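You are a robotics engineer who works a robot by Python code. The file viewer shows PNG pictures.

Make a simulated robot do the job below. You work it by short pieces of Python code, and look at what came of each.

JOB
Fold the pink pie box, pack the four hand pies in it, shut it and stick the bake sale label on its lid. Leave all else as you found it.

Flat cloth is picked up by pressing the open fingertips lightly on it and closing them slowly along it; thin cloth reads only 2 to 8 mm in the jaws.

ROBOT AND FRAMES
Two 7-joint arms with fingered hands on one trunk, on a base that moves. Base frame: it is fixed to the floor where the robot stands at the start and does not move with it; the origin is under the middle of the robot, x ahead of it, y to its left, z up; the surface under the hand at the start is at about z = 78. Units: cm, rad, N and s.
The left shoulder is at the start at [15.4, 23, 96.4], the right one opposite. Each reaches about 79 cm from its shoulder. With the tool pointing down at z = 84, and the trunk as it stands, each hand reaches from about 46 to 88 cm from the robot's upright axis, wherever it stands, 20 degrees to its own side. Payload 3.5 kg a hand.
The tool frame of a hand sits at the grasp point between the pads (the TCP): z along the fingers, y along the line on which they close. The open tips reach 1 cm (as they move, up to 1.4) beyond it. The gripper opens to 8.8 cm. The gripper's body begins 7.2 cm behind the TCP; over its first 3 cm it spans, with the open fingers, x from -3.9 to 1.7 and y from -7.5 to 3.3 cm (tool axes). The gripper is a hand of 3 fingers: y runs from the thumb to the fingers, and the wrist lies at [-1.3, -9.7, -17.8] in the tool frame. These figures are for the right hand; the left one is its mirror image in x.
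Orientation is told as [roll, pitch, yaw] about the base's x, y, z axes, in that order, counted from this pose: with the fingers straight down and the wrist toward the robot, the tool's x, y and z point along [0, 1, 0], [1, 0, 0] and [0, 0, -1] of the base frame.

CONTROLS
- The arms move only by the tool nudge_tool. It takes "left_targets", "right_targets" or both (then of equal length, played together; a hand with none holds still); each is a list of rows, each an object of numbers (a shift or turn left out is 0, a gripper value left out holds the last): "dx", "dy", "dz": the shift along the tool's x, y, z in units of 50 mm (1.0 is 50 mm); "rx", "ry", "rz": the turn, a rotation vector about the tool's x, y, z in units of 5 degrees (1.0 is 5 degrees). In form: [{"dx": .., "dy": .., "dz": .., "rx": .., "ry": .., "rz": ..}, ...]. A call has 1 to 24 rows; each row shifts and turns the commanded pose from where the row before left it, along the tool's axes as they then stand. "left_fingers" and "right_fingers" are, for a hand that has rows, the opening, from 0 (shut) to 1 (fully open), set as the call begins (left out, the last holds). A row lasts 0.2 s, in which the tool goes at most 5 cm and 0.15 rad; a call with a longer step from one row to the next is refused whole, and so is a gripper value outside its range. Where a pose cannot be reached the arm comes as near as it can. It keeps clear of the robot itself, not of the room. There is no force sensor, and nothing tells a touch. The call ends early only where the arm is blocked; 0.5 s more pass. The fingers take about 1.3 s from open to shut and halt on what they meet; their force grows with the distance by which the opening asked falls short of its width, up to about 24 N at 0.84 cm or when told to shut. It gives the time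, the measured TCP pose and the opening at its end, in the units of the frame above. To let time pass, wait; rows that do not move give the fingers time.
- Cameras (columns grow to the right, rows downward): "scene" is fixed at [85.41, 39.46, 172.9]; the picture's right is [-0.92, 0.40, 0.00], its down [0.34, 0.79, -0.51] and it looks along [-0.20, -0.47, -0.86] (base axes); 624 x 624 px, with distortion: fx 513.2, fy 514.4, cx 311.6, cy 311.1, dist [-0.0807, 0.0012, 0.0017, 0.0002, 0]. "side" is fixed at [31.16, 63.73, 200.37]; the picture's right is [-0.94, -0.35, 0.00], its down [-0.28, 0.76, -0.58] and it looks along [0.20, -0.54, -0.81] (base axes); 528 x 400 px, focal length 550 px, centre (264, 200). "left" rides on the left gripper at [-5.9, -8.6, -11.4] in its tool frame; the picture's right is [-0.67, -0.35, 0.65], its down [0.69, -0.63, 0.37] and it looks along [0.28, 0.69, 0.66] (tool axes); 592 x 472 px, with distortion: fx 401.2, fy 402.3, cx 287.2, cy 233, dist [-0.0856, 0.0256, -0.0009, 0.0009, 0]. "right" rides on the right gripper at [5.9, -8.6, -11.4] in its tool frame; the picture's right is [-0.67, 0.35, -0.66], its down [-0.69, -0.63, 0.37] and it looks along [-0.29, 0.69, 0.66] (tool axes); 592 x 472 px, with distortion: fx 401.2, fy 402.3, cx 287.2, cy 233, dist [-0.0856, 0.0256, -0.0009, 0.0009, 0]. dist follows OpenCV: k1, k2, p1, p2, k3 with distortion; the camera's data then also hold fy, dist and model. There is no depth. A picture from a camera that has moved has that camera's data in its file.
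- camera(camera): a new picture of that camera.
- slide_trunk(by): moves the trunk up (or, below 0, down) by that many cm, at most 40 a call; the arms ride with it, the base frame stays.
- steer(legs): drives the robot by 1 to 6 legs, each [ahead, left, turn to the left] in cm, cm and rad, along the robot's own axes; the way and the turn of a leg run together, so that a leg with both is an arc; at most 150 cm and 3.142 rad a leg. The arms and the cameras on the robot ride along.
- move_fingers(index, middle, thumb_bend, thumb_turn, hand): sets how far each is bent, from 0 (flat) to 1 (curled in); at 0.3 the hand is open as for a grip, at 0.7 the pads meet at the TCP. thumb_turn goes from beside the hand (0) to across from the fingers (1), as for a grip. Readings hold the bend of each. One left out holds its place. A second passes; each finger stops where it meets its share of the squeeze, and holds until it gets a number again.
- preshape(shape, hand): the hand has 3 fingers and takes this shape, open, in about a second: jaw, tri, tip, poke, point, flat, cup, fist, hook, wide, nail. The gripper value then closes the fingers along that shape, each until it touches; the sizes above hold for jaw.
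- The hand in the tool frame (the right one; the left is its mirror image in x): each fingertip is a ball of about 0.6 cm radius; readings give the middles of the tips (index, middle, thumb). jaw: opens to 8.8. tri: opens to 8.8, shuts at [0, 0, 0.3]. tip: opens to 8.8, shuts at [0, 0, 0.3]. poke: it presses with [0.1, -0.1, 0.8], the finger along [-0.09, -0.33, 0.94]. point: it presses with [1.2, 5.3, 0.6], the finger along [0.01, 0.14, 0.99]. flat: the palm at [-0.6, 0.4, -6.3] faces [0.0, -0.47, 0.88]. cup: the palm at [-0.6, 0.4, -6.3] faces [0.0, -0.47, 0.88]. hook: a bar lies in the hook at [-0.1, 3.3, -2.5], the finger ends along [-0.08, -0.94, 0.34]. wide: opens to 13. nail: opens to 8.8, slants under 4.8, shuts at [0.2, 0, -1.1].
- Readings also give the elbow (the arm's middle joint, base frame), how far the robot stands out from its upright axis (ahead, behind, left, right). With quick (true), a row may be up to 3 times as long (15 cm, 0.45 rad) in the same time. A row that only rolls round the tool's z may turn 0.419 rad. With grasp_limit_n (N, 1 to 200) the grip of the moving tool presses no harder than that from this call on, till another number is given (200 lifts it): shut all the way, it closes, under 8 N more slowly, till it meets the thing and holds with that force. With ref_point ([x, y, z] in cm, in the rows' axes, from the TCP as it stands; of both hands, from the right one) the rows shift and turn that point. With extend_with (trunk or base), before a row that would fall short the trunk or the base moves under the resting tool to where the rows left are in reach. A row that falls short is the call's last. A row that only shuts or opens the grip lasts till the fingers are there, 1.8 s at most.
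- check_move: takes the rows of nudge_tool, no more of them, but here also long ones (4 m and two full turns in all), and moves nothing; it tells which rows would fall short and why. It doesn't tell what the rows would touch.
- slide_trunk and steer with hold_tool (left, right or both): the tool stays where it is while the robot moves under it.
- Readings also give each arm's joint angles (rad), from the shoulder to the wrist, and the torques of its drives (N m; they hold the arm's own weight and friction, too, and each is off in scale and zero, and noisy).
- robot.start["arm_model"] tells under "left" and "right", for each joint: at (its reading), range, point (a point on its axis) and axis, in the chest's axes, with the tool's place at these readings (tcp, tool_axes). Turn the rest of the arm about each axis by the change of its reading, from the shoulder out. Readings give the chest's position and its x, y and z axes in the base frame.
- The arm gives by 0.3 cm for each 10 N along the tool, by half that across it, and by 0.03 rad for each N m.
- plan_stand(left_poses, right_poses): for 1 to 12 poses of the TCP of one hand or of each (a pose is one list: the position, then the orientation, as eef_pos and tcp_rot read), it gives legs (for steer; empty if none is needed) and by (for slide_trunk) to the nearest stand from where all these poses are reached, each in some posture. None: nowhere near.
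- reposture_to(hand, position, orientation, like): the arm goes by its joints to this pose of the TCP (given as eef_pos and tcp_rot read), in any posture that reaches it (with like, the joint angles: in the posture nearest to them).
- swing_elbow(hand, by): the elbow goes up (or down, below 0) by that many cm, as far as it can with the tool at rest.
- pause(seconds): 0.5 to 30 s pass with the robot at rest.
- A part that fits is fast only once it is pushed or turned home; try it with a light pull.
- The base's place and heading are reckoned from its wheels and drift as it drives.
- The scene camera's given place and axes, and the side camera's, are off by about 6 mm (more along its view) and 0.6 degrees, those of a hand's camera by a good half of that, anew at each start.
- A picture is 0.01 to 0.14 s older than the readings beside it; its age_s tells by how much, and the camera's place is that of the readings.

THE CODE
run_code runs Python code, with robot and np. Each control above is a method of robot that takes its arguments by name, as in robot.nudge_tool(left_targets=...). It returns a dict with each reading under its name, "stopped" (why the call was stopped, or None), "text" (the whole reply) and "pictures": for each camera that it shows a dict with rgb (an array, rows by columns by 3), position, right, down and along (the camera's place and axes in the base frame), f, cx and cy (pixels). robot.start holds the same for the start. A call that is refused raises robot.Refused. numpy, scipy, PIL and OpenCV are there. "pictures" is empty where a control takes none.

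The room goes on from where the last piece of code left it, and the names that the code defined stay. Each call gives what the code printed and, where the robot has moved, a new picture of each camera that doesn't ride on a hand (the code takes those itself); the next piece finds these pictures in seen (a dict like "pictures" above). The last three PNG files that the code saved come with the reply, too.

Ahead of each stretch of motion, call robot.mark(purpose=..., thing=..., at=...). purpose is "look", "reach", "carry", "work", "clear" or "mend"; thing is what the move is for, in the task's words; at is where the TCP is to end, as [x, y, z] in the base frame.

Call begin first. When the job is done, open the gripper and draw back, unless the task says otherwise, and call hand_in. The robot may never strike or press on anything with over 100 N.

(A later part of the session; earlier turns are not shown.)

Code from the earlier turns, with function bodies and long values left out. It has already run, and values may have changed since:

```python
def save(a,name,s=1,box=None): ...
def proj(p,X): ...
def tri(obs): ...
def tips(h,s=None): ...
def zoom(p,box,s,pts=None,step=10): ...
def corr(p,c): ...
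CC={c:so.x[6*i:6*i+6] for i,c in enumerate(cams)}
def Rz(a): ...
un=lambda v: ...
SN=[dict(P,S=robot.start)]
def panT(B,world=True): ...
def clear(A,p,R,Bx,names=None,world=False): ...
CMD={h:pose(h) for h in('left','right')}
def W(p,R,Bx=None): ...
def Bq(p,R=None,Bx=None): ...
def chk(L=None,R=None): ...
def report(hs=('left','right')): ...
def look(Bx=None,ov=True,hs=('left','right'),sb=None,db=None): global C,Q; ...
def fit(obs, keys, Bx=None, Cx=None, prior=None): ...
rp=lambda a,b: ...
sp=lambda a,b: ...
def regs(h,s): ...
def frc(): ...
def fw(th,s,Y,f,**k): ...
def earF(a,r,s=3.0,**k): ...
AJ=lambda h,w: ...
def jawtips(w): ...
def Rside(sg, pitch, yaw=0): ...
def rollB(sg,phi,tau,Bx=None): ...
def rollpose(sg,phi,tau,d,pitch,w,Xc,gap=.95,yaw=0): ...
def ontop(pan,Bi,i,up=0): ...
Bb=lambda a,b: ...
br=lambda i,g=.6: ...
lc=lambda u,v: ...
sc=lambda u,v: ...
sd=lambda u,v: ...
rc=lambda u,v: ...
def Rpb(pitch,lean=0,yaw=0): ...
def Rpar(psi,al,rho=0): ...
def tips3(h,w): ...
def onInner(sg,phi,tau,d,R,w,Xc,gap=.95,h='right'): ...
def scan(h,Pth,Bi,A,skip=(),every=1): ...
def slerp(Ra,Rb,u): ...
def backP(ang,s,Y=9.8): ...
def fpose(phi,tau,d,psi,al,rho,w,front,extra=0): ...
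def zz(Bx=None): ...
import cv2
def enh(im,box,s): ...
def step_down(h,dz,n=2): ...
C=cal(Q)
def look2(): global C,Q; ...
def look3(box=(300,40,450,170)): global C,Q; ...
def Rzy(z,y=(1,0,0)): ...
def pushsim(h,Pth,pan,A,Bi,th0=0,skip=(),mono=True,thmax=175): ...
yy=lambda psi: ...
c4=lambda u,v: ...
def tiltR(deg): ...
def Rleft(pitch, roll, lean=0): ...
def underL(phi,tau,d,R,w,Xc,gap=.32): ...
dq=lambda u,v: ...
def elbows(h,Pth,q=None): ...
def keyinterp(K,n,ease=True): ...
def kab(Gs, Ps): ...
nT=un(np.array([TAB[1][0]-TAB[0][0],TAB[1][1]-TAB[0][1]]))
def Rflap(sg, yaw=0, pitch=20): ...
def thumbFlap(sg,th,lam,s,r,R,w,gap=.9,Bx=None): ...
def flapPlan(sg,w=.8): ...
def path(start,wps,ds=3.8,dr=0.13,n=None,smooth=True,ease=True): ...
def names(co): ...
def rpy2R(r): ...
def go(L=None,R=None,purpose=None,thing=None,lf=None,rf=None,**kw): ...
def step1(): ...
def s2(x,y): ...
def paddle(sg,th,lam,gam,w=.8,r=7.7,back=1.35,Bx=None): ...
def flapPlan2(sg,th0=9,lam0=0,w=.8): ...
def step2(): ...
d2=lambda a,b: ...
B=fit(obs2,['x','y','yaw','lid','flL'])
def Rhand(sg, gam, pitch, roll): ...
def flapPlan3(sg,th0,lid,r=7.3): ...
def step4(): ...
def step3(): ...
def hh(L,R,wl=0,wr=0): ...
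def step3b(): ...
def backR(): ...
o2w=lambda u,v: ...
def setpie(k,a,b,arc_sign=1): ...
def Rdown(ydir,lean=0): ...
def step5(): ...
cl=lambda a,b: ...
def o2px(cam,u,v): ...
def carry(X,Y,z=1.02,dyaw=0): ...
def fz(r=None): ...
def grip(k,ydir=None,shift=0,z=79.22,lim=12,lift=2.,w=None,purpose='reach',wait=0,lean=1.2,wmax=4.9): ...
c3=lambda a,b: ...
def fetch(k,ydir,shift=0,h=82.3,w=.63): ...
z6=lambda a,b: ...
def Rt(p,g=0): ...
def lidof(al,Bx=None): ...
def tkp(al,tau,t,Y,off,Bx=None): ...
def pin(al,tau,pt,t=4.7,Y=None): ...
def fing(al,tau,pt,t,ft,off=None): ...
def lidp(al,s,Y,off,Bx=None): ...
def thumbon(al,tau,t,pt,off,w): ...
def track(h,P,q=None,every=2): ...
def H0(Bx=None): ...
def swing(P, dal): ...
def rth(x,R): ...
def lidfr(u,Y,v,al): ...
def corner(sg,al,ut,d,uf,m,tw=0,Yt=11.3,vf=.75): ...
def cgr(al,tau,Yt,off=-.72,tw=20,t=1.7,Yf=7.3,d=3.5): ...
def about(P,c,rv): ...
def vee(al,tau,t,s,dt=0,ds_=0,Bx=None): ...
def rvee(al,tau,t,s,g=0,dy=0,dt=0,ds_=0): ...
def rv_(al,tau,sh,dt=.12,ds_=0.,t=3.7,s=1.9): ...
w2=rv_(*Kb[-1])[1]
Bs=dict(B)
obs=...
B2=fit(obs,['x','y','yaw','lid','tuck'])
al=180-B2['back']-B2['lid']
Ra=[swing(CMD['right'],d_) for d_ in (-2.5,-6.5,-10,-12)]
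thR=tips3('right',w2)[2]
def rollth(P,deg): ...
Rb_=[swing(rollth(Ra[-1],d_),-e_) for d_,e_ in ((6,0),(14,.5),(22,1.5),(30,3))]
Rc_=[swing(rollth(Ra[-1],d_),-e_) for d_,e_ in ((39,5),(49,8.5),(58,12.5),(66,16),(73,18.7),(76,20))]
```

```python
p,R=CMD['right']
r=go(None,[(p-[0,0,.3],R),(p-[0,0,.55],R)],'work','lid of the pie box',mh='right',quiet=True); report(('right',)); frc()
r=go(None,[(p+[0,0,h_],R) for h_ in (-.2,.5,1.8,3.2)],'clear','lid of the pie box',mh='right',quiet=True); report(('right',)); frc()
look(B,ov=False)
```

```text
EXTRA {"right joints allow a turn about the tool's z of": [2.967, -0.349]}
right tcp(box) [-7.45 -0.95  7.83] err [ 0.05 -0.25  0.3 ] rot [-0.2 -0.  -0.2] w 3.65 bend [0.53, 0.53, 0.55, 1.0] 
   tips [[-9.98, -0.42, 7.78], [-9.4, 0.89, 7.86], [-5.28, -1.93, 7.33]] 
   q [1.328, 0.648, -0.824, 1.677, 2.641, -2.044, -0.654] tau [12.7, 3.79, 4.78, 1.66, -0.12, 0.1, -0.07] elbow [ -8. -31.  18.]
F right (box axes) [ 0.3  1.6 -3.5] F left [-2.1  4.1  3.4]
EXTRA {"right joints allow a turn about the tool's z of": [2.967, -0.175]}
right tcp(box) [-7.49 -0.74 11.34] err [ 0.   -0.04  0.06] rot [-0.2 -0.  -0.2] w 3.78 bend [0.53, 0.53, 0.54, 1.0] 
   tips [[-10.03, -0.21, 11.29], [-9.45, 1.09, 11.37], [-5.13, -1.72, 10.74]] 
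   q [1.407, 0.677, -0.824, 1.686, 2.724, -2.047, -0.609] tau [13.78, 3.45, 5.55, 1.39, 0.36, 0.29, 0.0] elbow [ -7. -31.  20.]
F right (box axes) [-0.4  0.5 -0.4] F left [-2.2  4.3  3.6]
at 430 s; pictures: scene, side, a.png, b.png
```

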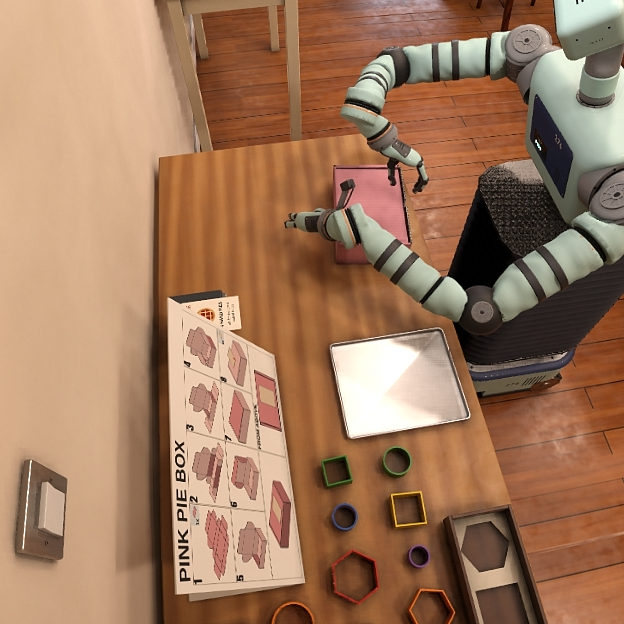

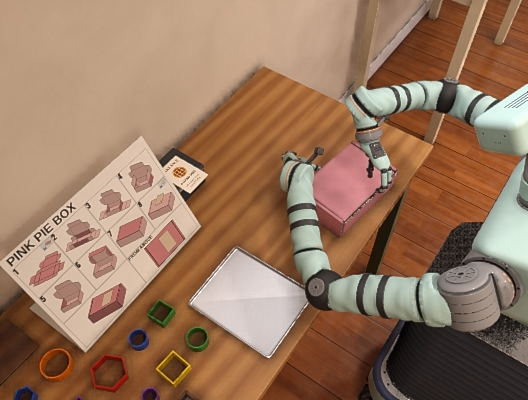

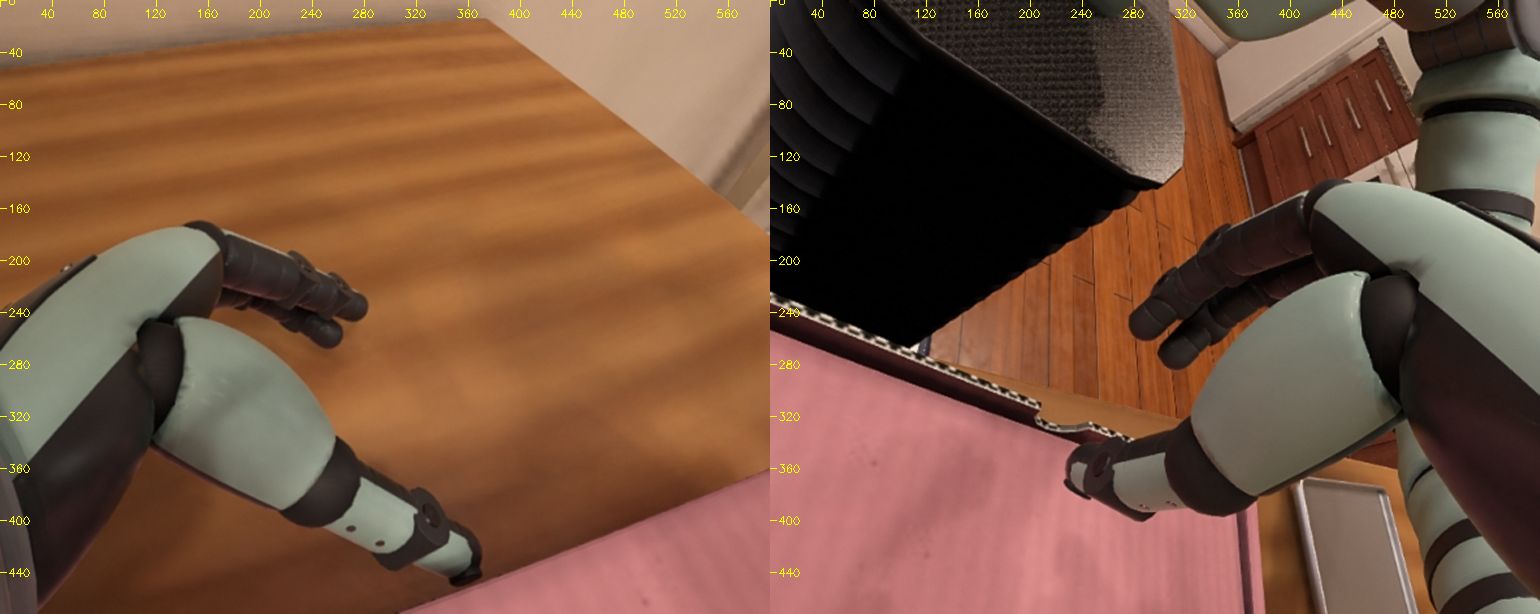

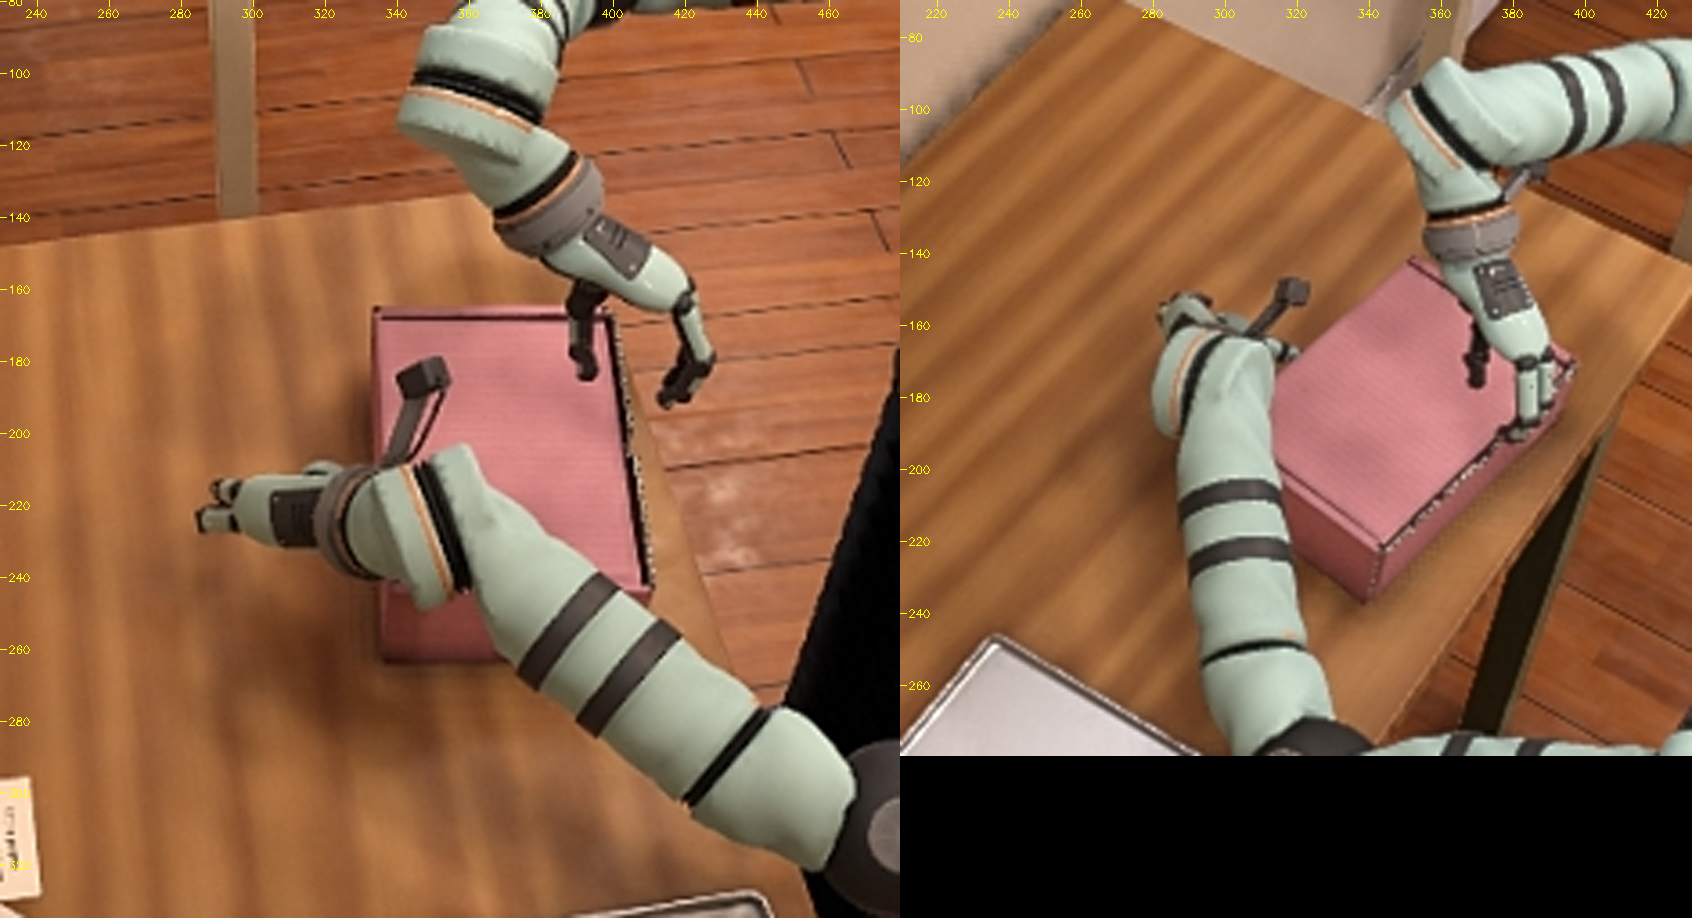

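```python
obs=[('scene','base',7.62,11.8,sp(383,661)),('scene','oR',7.75,-18.9,sp(374,307),-.2),('scene','front',-14.78,11.5,sp(653,590)),('side','front',-14.78,11.5,d2(1384,551)),('side','base',-7.62,11.8,d2(1366,602)),('side','front',-14.78,-11.5,d2(1577,364)),('side','oR',7.75,-18.9,d2(1412,257),-.2)]
B2=fit(obs,['x','y','yaw']); B.update(B2)
LBL=np.array([[79.35,-9.74,85.46],[77.42,-17.3,85.31]]); cen=np.array([82,-14.5,87.])
cand=[]
for i,s in enumerate(SN):
    for h in ('left','right'):
        if h in s:
            c=corr(s[h],CC[h]); uv=proj(c,cen)[0]
            if 30<uv[0]<560 and 30<uv[1]<440: cand.append((round(float(np.linalg.norm(c['position']-cen)),0),i,h,uv.round(0).tolist(),c['position'].round(0).tolist()))
for c in sorted(cand)[:60]: print(c)
print(len(SN))
save(np.hstack([zoom(C['scene'],(165,270,265,350),8,step=10),zoom(C['side'],(140,135,240,215),8,step=10)]),'a.png')
```

```text
{'x': np.float64(41.97), 'y': np.float64(-28.69), 'yaw': np.float64(-23.21)} res [ 0.6  0.3  0.4  0.7 -0.  -2.4 -0.4 -0.  -1.3  1.  -0.   0.9 -0.1 -1.5]
(31.0, 97, 'left', [87.0, 169.0], [58.0, -3.0, 103.0])
(32.0, 99, 'left', [63.0, 159.0], [54.0, -10.0, 103.0])
(37.0, 98, 'left', [62.0, 126.0], [49.0, -9.0, 103.0])
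(38.0, 103, 'left', [108.0, 148.0], [51.0, -3.0, 104.0])
(40.0, 100, 'left', [459.0, 292.0], [46.0, -8.0, 103.0])
(42.0, 102, 'left', [290.0, 187.0], [44.0, -17.0, 104.0])
(43.0, 112, 'left', [121.0, 41.0], [50.0, 14.0, 94.0])
(43.0, 113, 'left', [113.0, 34.0], [50.0, 14.0, 93.0])
(45.0, 101, 'left', [397.0, 219.0], [40.0, -12.0, 102.0])
(46.0, 131, 'right', [177.0, 82.0], [45.0, -41.0, 93.0])
(46.0, 132, 'right', [177.0, 82.0], [45.0, -41.0, 93.0])
(46.0, 133, 'right', [177.0, 82.0], [45.0, -41.0, 93.0])
(46.0, 134, 'right', [177.0, 82.0], [45.0, -41.0, 93.0])
(46.0, 135, 'right', [177.0, 82.0], [45.0, -41.0, 93.0])
(47.0, 108, 'right', [169.0, 83.0], [45.0, -42.0, 93.0])
(47.0, 109, 'right', [169.0, 83.0], [45.0, -42.0, 93.0])
(47.0, 110, 'right', [169.0, 83.0], [45.0, -42.0, 93.0])
(47.0, 111, 'right', [167.0, 84.0], [45.0, -43.0, 93.0])
(47.0, 112, 'right', [168.0, 84.0], [45.0, -42.0, 93.0])
(47.0, 113, 'right', [168.0, 84.0], [45.0, -42.0, 93.0])
(47.0, 114, 'right', [167.0, 84.0], [45.0, -43.0, 93.0])
(47.0, 115, 'right', [168.0, 83.0], [45.0, -42.0, 93.0])
(47.0, 116, 'right', [168.0, 84.0], [45.0, -43.0, 93.0])
(47.0, 117, 'right', [168.0, 82.0], [45.0, -42.0, 93.0])
(47.0, 118, 'right', [168.0, 82.0], [45.0, -42.0, 93.0])
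(47.0, 119, 'right', [168.0, 83.0], [45.0, -42.0, 93.0])
(47.0, 120, 'right', [170.0, 84.0], [45.0, -42.0, 93.0])
(47.0, 121, 'right', [169.0, 84.0], [45.0, -42.0, 93.0])
(47.0, 122, 'right', [167.0, 84.0], [45.0, -42.0, 93.0])
(47.0, 123, 'right', [170.0, 83.0], [45.0, -42.0, 93.0])
(47.0, 124, 'right', [170.0, 83.0], [45.0, -42.0, 93.0])
(47.0, 125, 'right', [169.0, 85.0], [45.0, -42.0, 93.0])
(47.0, 126, 'right', [168.0, 85.0], [45.0, -42.0, 93.0])
(47.0, 127, 'right', [168.0, 84.0], [45.0, -42.0, 93.0])
(47.0, 128, 'right', [168.0, 84.0], [45.0, -42.0, 93.0])
(47.0, 129, 'right', [169.0, 84.0], [45.0, -42.0, 93.0])
(47.0, 130, 'right', [169.0, 84.0], [45.0, -42.0, 93.0])
(52.0, 100, 'right', [549.0, 386.0], [33.0, -34.0, 88.0])
(52.0, 101, 'right', [549.0, 385.0], [33.0, -34.0, 88.0])
(52.0, 102, 'right', [549.0, 385.0], [33.0, -34.0, 88.0])
(52.0, 103, 'right', [549.0, 385.0], [33.0, -34.0, 88.0])
(56.0, 133, 'left', [94.0, 269.0], [38.0, -36.0, 113.0])
(57.0, 95, 'right', [422.0, 207.0], [38.0, -50.0, 95.0])
(57.0, 128, 'left', [231.0, 377.0], [40.0, -37.0, 119.0])
(57.0, 129, 'left', [263.0, 432.0], [35.0, -36.0, 110.0])
(58.0, 134, 'left', [87.0, 255.0], [34.0, -35.0, 111.0])
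(58.0, 136, 'left', [93.0, 258.0], [33.0, -35.0, 111.0])
(59.0, 96, 'right', [488.0, 273.0], [30.0, -42.0, 86.0])
(59.0, 135, 'left', [111.0, 263.0], [31.0, -35.0, 110.0])
(59.0, 136, 'right', [166.0, 140.0], [32.0, -43.0, 101.0])
(59.0, 137, 'left', [114.0, 264.0], [31.0, -35.0, 109.0])
(59.0, 137, 'right', [166.0, 140.0], [32.0, -43.0, 101.0])
(60.0, 97, 'right', [489.0, 273.0], [29.0, -42.0, 86.0])
(60.0, 98, 'right', [486.0, 276.0], [29.0, -42.0, 86.0])
(60.0, 99, 'right', [486.0, 276.0], [29.0, -42.0, 86.0])
(61.0, 138, 'right', [308.0, 212.0], [30.0, -44.0, 99.0])
(62.0, 132, 'left', [291.0, 422.0], [22.0, -32.0, 93.0])
(63.0, 139, 'right', [296.0, 209.0], [29.0, -47.0, 99.0])
(65.0, 140, 'right', [293.0, 258.0], [26.0, -46.0, 95.0])
(66.0, 141, 'right', [284.0, 292.0], [24.0, -45.0, 92.0])
149
at 430 s; pictures: a.png
```

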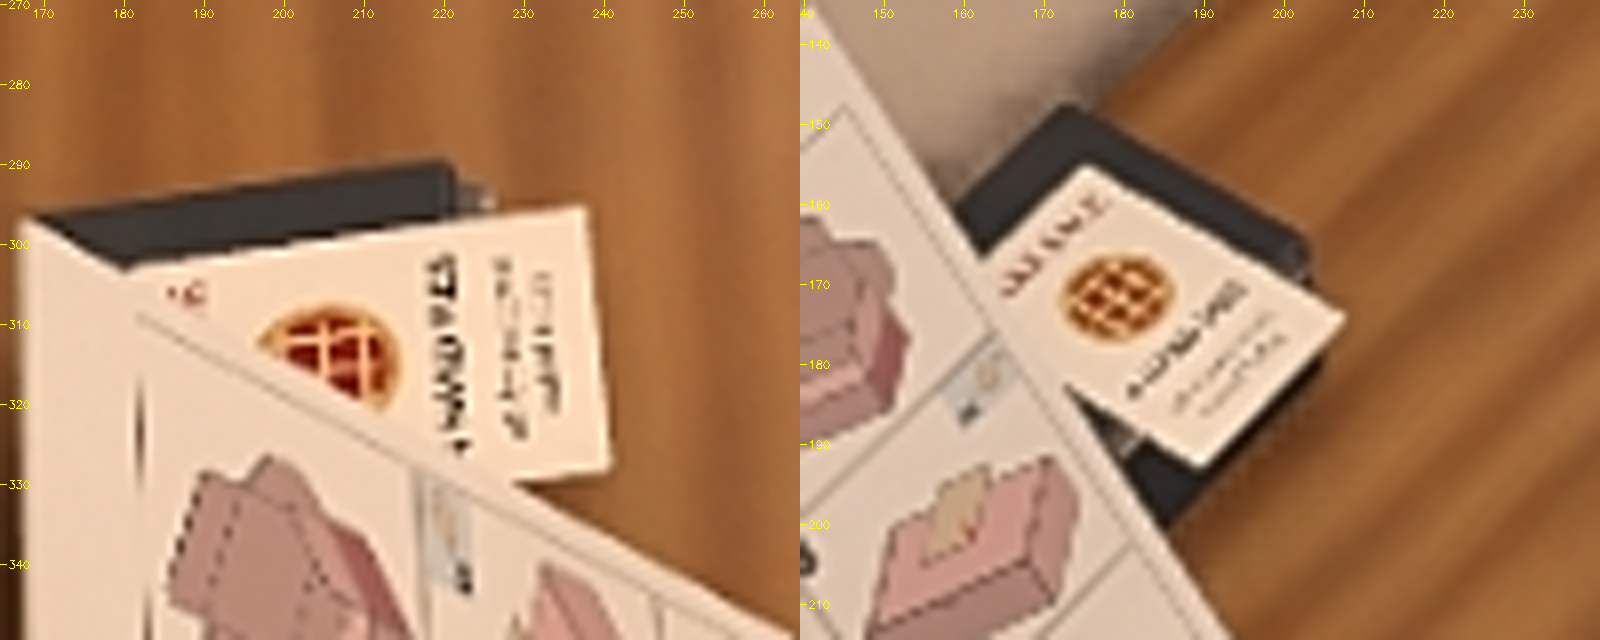

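```python
def cv(i,h): return corr(SN[i][h],CC[h])
def crop(i,h,c,r,s):
    p=cv(i,h); u,v=proj(p,c)[0]; u=int(np.clip(u,r,592-r)); v=int(np.clip(v,r,472-r)); return zoom(p,(u-r,v-r,u+r,v+r),s,step=20)
a=[crop(97,'left',cen,100,3.5),crop(100,'left',cen,100,3.5),crop(135,'right',cen,70,5),crop(136,'right',cen,70,5)]
save(np.vstack([np.hstack(a[:2]),np.hstack(a[2:])]),'a.png')
save(np.hstack([SN[97]['left']['rgb'],SN[100]['left']['rgb']]),'b.png',1.4)
save(np.hstack([zoom(cv(135,'right'),(0,0,140,210),5,step=20),zoom(C['side'],(90,170,210,300),8,step=10)[:1050].copy() if False else cv2.resize(zoom(C['side'],(90,170,210,300),8,step=10),(969,1050))]),'c.png')
```

```text
at 430 s; pictures: a.png, b.png, c.png
```

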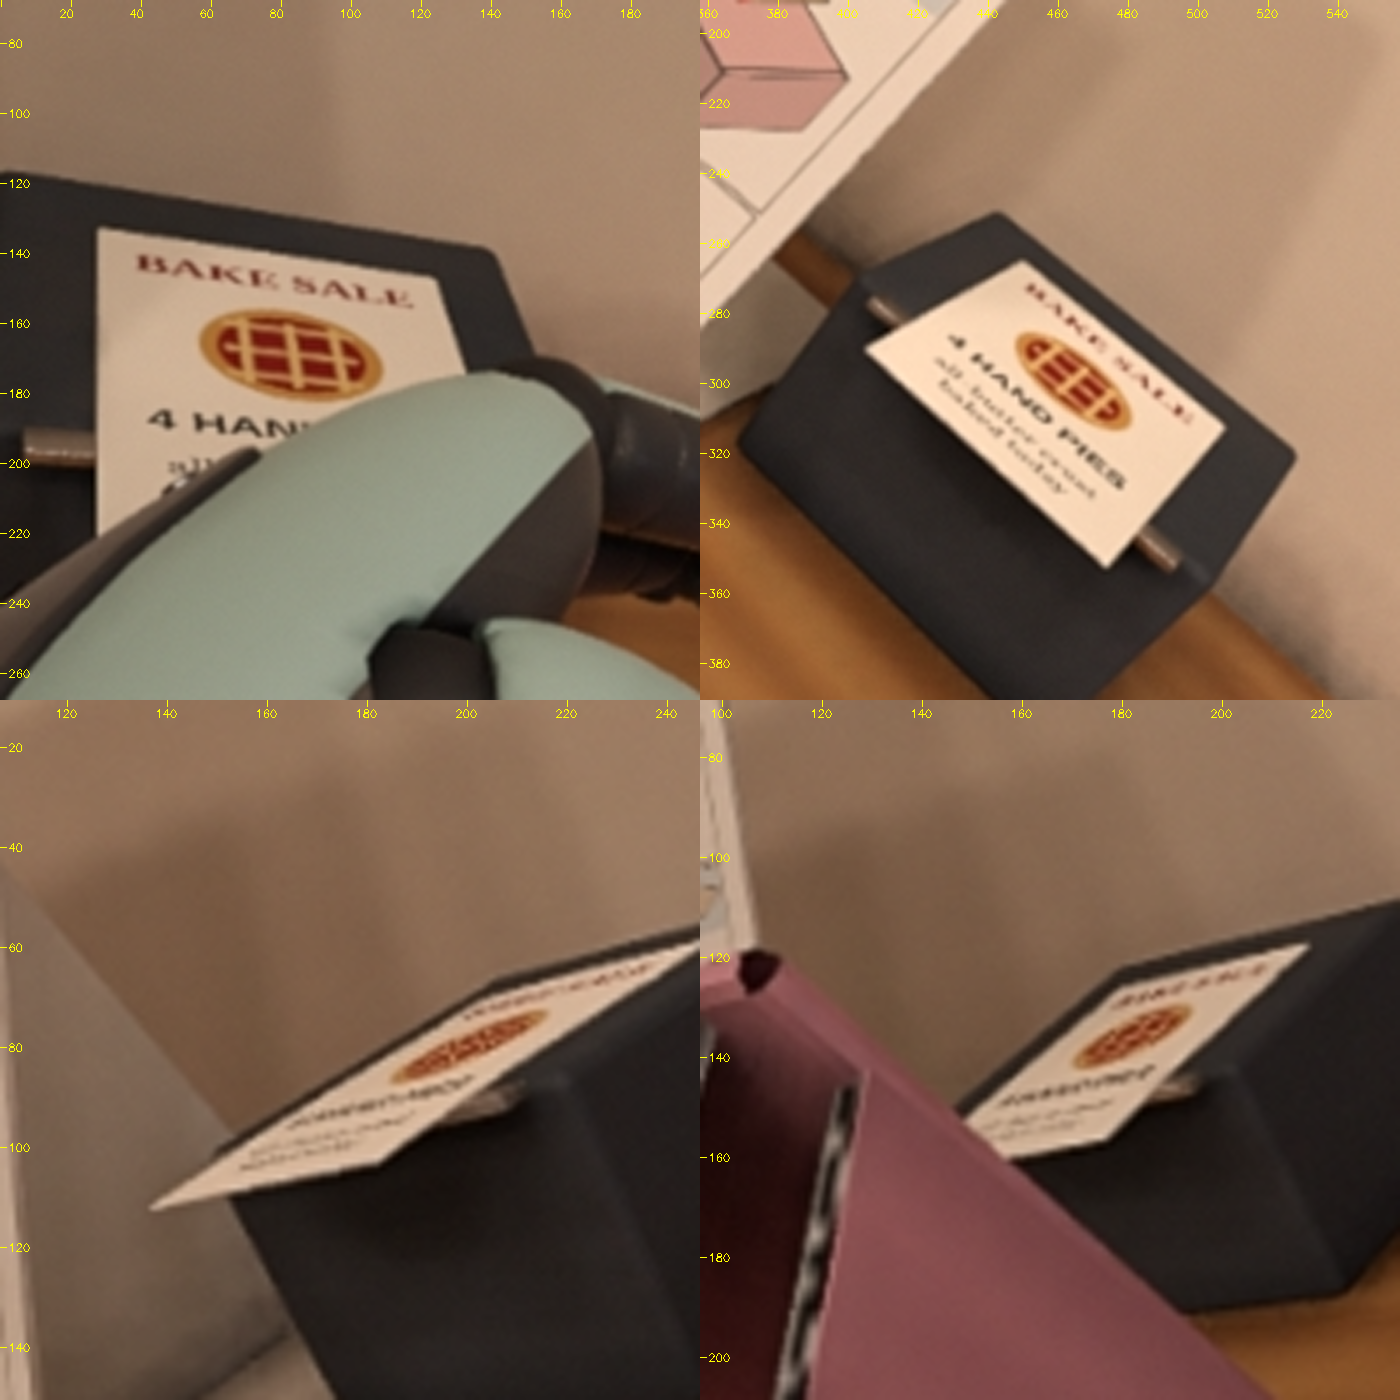

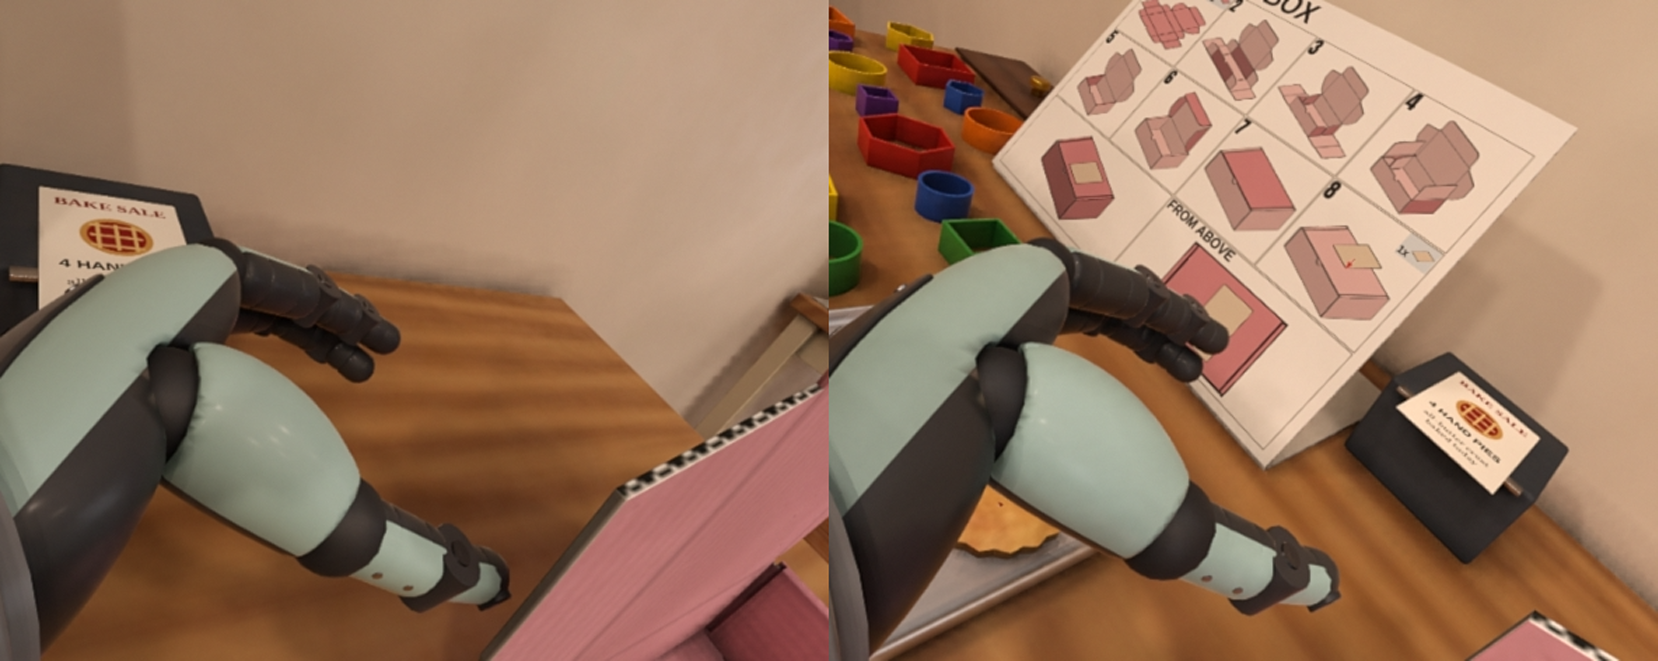

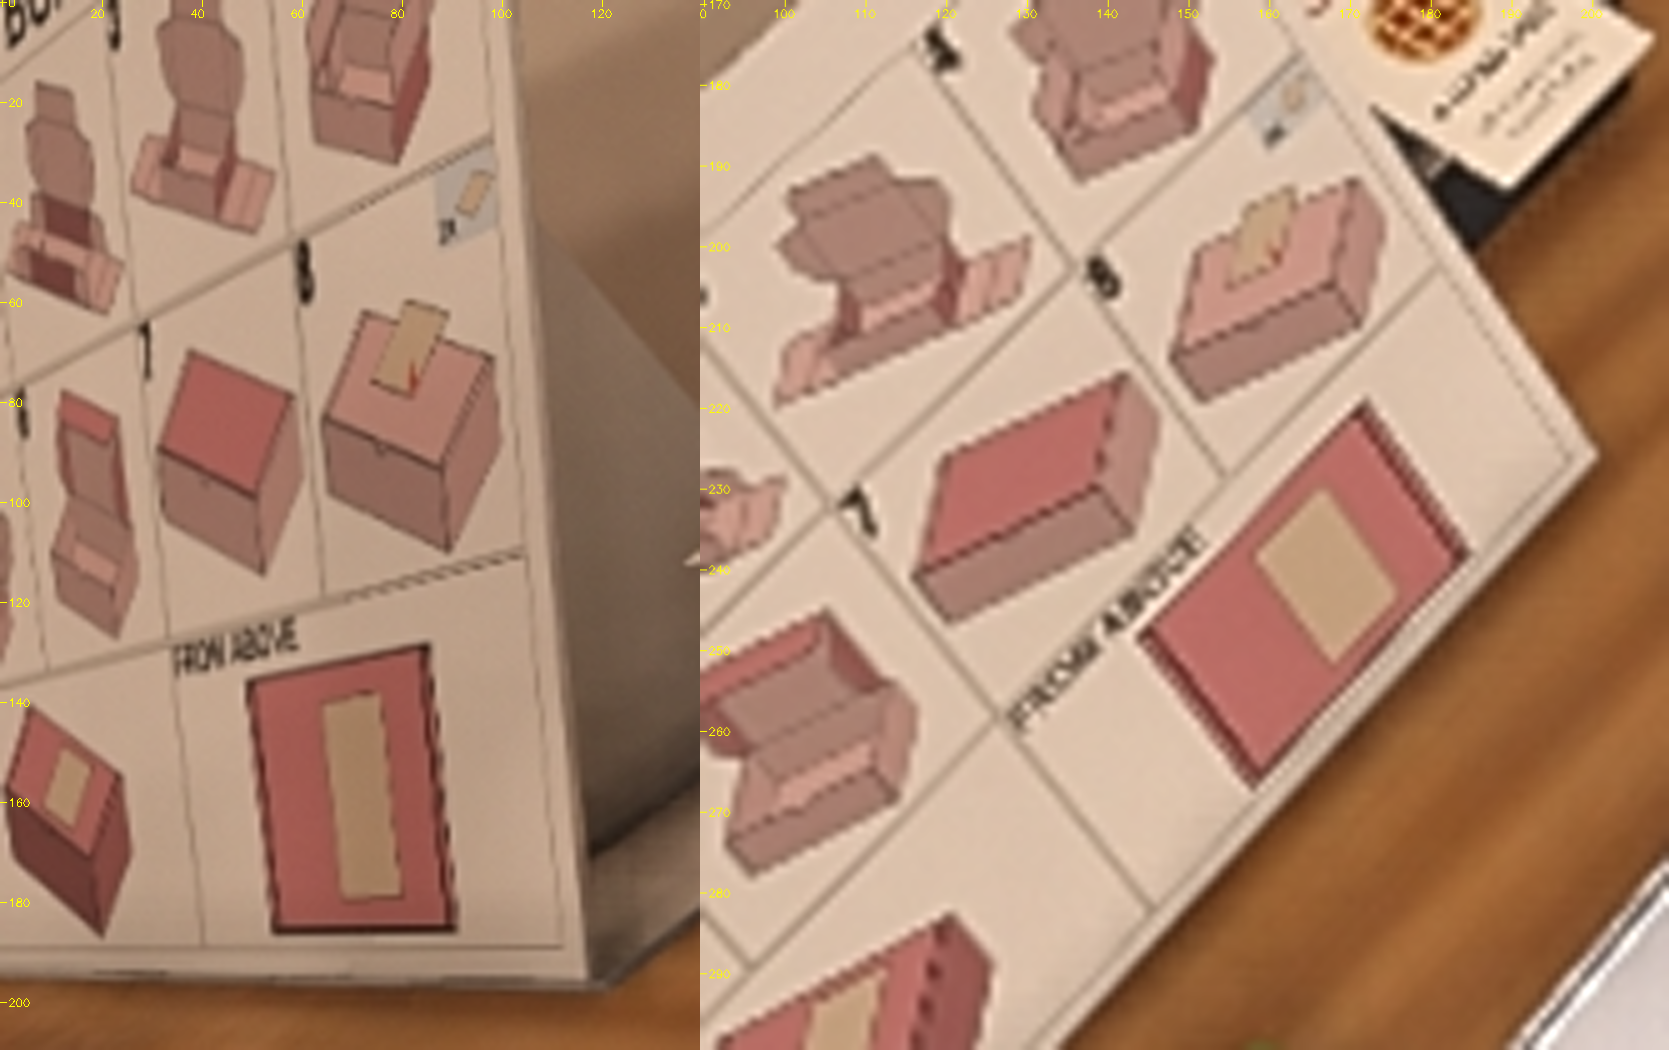

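```python
def pk(i,h,r,s,ox,oy):
    p=cv(i,h); u,v=proj(p,cen)[0]; u=int(np.clip(u,r,592-r)); v=int(np.clip(v,r,472-r))
    return lambda a,b:(p,(u-r+(a-ox+.5)/s-.5,v-r+(b-oy+.5)/s-.5))
l97=pk(97,'left',100,3.5,0,0); l100=pk(100,'left',100,3.5,700,0); r135=pk(135,'right',70,5,0,700); r136=pk(136,'right',70,5,700,700)
sc=lambda a,b:(C['scene'],(165+(a+.5)/8-.5,270+(b+.5)/8-.5)); sd=lambda a,b:(C['side'],(140+(a-800+.5)/8-.5,135+(b+.5)/8-.5))
LC={}
for k,o in dict(FL=[l100(866,350),r135(150,1210),sc(611,467),sd(1200,468)],FR=[l100(1108,568),r135(380,1163),r136(1108,1141),sc(586,207),sd(1346,316)],BR=[l100(1226,427),l97(438,276),r136(1310,944),sd(1088,165)],BL=[l100(1025,260),l97(98,227)],
    barR=[l100(1176,564),r135(518,1097),r136(1195,1088),sc(483,190)],dFR=[l100(1212,588),r135(565,1078),r136(1225,1072),sc(447,162),sd(1305,238)],dBR=[l100(1297,457),l97(490,250),sd(1070,103)]).items():
    X,res=tri(o); LC[k]=X; print(k,X.round(2),[x.tolist() for x in res])
e1=un(LC['FL']-LC['FR']); e2=LC['BR']-LC['FR']; print('w',np.linalg.norm(LC['FL']-LC['FR']),'len',np.linalg.norm(e2),'slope',np.degrees(np.arcsin(un(e2)[2])),'dir',np.degrees(np.arctan2(e2[1],e2[0])),'e1',e1.round(3), 'bar at',(LC['barR']-LC['FR'])@un(e2),'disp front at',(LC['dFR']-LC['FR'])@un(e2))
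for src,lab in (([(247,680),(430,645),(456,932),(272,933)],[(322,704),(378,692),(402,897),(340,900)]),([(1137,636),(1366,399),(1470,555),(1254,790)],[(1256,557),(1324,487),(1397,596),(1333,665)])):
    H=cv2.getPerspectiveTransform(np.float32(src),np.float32([(7.85,11.95),(7.85,-11.95),(-7.85,-11.95),(-7.85,11.95)])); o=cv2.perspectiveTransform(np.float32([lab]),H)[0]; print(o.round(2).tolist(),o.mean(0).round(2))
```

```text
FL [ 79.25 -10.03  85.48] [[-2.5, -4.4], [2.2, 2.7], [0.1, -0.7], [0.5, -0.8]]
FR [ 77.34 -17.39  85.56] [[-2.6, -5.4], [1.3, 2.1], [0.2, 1.5], [-0.1, -1.3], [0.4, -0.6]]
BR [ 88.22 -20.37  85.62] [[-2.1, -2.3], [0.4, -2.6], [1.1, 2.2], [0.7, -0.6]]
BL [ 90.9  -13.31  85.07] [[-1.9, 0.6], [1.8, -2.1]]
barR [ 79.58 -19.22  85.48] [[-2.2, -4.2], [-0.1, 2.7], [0.5, 1.2], [-0.7, -2.2]]
dFR [ 80.04 -20.14  85.45] [[-3.3, -7.0], [0.5, 2.8], [1.6, 1.3], [0.2, -1.4], [0.5, -0.7]]
dBR [ 90.56 -23.2   84.94] [[-3.5, -0.5], [1.4, -0.2], [0.1, -0.8]]
w 7.603875222879646 len 11.283535289376116 slope 0.321811031257069 dir -15.287024384701956 e1 [ 0.251  0.968 -0.01 ] bar at 2.648270393334184 disp front at 3.33256710980494
[[5.650000095367432, 1.899999976158142], [5.809999942779541, -5.340000152587891], [-5.829999923706055, -5.940000057220459], [-5.909999847412109, 2.0]] [-0.07 -1.84]
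[[5.360000133514404, 1.690000057220459], [5.309999942779541, -5.489999771118164], [-5.570000171661377, -5.349999904632568], [-5.559999942779541, 1.7200000286102295]] [-0.11 -1.86]
at 430 s; pictures: none, as the robot has not moved
```

```python
eL=un(np.r_[nT[:2],0]); eL=Rz(np.radians(-.3))@eL; sL=np.array([-eL[1],eL[0],0]); Fm=(LC['FL']+LC['FR'])/2; Fm[2]=85.48
RLab=np.c_[eL,sL,[0,0,1]]
def lab(s,h,pt,side=0):
    R=RLab@Rt(pt); return Fm+eL*s+sL*side+[0,0,h]-R[:,2]*.3,R
pre=lab(-2.2,.9,30); gr=lab(1.5,0,30)
p0,R0=Bq(*CMD['left']); pp,Rp_=Bq(*pre); print(pp.round(1))
wl=[(p0+[1.5,2,2.5],slerp(R0,Rp_,.03)),(np.array([19.5,10,12.5]),slerp(R0,Rp_,.35)),(np.array([21.5,22,12.5]),slerp(R0,Rp_,.8)),(pp+[-1.6,-.6,1.2],Rp_),(pp,Rp_)]
L1=path(CMD['left'],[W(*x) for x in wl],ds=4.2,dr=.145)
scan('left',L1+[gr],B,AJ('left',.6),every=2); q=track('left',L1+[gr],every=4); chk(L1+[gr])
Llay=path(gr,[lab(-1,8,30),W(np.array([8,10,17]),Rt(32)),W(np.array([-3,-1.85,14]),Rt(32)),W(np.array([-4.7,-1.85,8.4]),Rt(32))])
track('left',Llay,q,every=3); chk(L1+[gr]+Llay);
```

```text
[25.  27.7  8.1]
0 [14.5  1.9  5.9] [('back', (2.38, 33)), ('lid', (2.38, 33))] tab 4.19 ik 0.0 [ 1.2  0.5 -0.7  1.3  1.4 -1.1  1.3]
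2 [17.5  6.2 10.5] [('back', (6.22, 35)), ('lid', (6.22, 35))] tab 9.41 ik 0.0 [ 1.3  0.6 -0.7  1.4  1.2 -1.1  1.4]
4 [19.7 10.4 12.5] [('back', (8.93, 35)), ('lid', (8.93, 35))] tab 11.14 ik 0.0 [ 1.3  0.6 -0.7  1.5  1.  -1.1  1.4]
6 [20.5 15.2 12.5] [('back', (9.96, 31)), ('eBL', (10.04, 31))] tab 10.45 ik 0.0 [ 1.2  0.7 -0.7  1.5  0.6 -1.   1.4]
8 [21.1 20.2 12.5] [('oL', (7.83, 43)), ('sL', (7.83, 43))] tab 9.85 ik 0.0 [ 1.1  0.7 -0.6  1.6  0.3 -0.9  1.5]
10 [22.2 25.4 11.1] [('oL', (4.95, 43)), ('sL', (4.95, 43))] tab 7.95 ik 0.0 [ 1.   0.7 -0.6  1.5 -0.2 -0.8  1.6]
12 [25.  27.7  8.1] [('oL', (6.06, 43)), ('back', (6.24, 43))] tab 3.91 ik 0.0 [ 1.   0.6 -0.6  1.2 -0.7 -0.6  1.8]
13 [28.7 28.3  7.2] [('oL', (8.39, 43)), ('back', (8.47, 43))] tab 3.01 ik 0.0 [ 1.1  0.5 -0.6  0.9 -1.  -0.5  2.1]
   0 [14.5  1.9  5.9] e 0.0 [ 1.2  0.5 -0.7  1.3  1.4 -1.1  1.3] elbow [-18.  31.  14.]
   4 [19.7 10.4 12.5] e 0.0 [ 1.3  0.6 -0.7  1.5  1.  -1.1  1.4] elbow [-18.  34.  16.]
   8 [21.1 20.2 12.5] e 0.0 [ 1.1  0.7 -0.6  1.6  0.3 -0.9  1.5] elbow [-22.  37.  13.]
   12 [25.  27.7  8.1] e 0.0 [ 1.   0.6 -0.6  1.2 -0.7 -0.6  1.8] elbow [-23.  34.   9.]
   13 [28.7 28.3  7.2] e 0.0 [ 1.1  0.5 -0.6  0.9 -1.  -0.5  2.1] elbow [-20.  32.  11.]
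every row is in reach
left fingertips at the last pose, as now bent (base frame): [[81.8, -14.8, 89.5], [82.1, -13.5, 89.5], [77.4, -13.1, 81.6]]
   0 [28.3 28.4  9.4] e 0.0 [ 1.1  0.6 -0.6  1.  -0.8 -0.5  1.9] elbow [-20.  33.  11.]
   3 [22.3 24.9 16.1] e 0.0 [ 1.1  0.7 -0.6  1.5 -0.3 -0.8  1.6] elbow [-23.  38.  13.]
   6 [14.4 16.8 16.8] e 0.0 [ 0.9  0.7 -0.6  1.9 -0.1 -1.1  1.5] elbow [-25.  37.  10.]
   9 [ 6.6  8.5 17. ] e 0.0 [ 0.9  0.5 -0.7  2.2 -0.1 -1.4  1.5] elbow [-25.  33.   6.]
   12 [-0.7  0.1 15.4] e 0.0 [ 0.8  0.2 -0.9  2.2 -0.3 -1.7  1.4] elbow [-27.  25.   1.]
   15 [-4.7 -1.8  8.4] e 0.0 [ 0.7  0.3 -1.1  2.2 -0.6 -1.6  1.6] elbow [-31.  25.  -1.]
every row is in reach
left fingertips at the last pose, as now bent (base frame): [[39.1, -29.7, 90.6], [39.7, -28.4, 90.6], [34.8, -27.3, 82.8]]
at 430 s; pictures: scene, side
```

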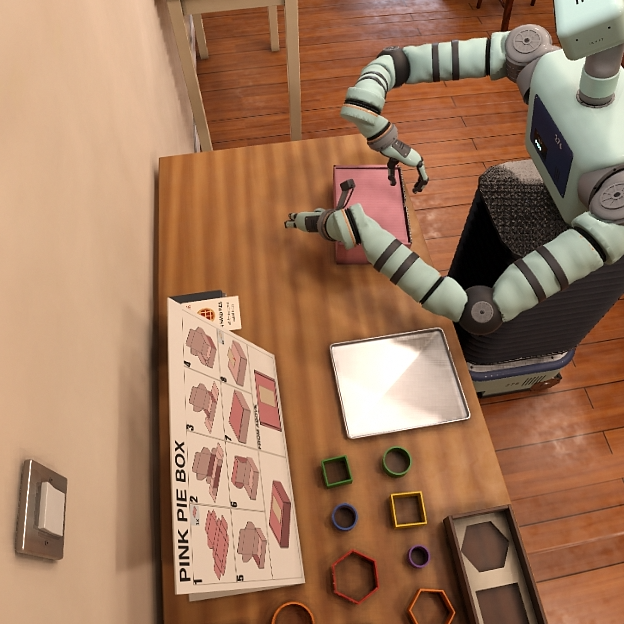

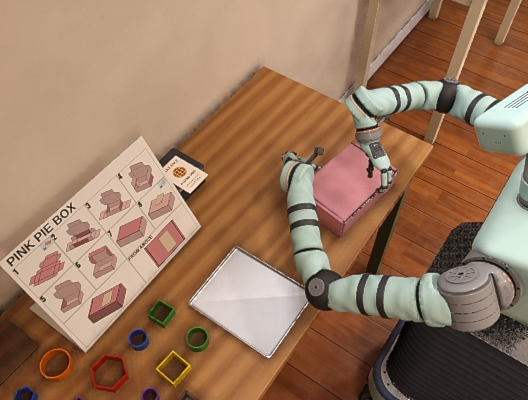

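```python
RP=Rzy([0,0,-1],[-.0,1,0]); pr,Rr=Bq(*CMD['right'])
R1=path(CMD['right'],[W(pr+[1.5,-1.5,2.5],slerp(Rr,RP,.15)),W(np.array([3.5,-13,15.]),RP)],n=len(L1))
print(min(hh(L1,R1,.4,.5)),min(min(v[0] for v in clear(AJ('right',.5),*Bq(*x),B).values()) for x in R1)); track('right',R1,every=6)
r=go(L1,R1,'reach','bake sale label',lf=.36,rf=.5,quiet=True); report()
look(B)
pts=np.array([LC[k] for k in ('FL','FR','BR','barR','dFR')]); save(zoom(C['left'],(140,120,500,440),3.5,pts,20),'c.png')
```

```text
8.4 4.19
   0 [-6.9 -2.  12.3] e 0.0 [ 1.4  0.7 -0.8  1.7  2.7 -2.  -0.6] elbow [ -7. -32.  21.]
   6 [-1.6 -7.4 14.7] e 0.0 [ 1.3  0.9 -0.6  1.8  2.5 -1.8 -0.3] elbow [ -9. -39.  21.]
   12 [  3.5 -13.   15. ] e 0.0 [ 1.2  1.1 -0.5  1.8  2.3 -1.7  0. ] elbow [-12. -44.  22.]
EXTRA {"left joints allow a turn about the tool's z of": [5.236, -2.443], "right joints allow a turn about the tool's z of": [3.142, -0.698]}
left tcp(box) [24.87 27.85  8.  ] err [-0.18  0.12 -0.08] rot [0.2 0.  0. ] w 3.06 bend [0.55, 0.56, 0.56, 1.0] 
   tips [[26.3, 27.57, 9.69], [26.08, 28.96, 9.79], [24.05, 27.73, 5.93]] 
   q [0.96, 0.578, -0.527, 1.255, -0.731, -0.588, 1.784] tau [19.9, 5.85, 6.25, 2.54, 0.04, -0.15, 0.03] elbow [-23.  34.   9.]
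right tcp(box) [  3.47 -13.18  15.14] err [-0.03 -0.18  0.14] rot [ 0.1 -0.2  0.1] w 4.33 bend [0.5, 0.5, 0.52, 1.0] 
   tips [[3.01, -10.33, 14.82], [4.34, -10.4, 14.85], [3.54, -16.03, 14.82]] 
   q [1.267, 1.145, -0.642, 1.817, 2.302, -1.587, -0.052] tau [12.08, 5.97, 5.97, 0.69, 0.21, 0.29, -0.01] elbow [-12. -45.  24.]
at 434 s; pictures: scene, side, a.png, b.png, c.png
```

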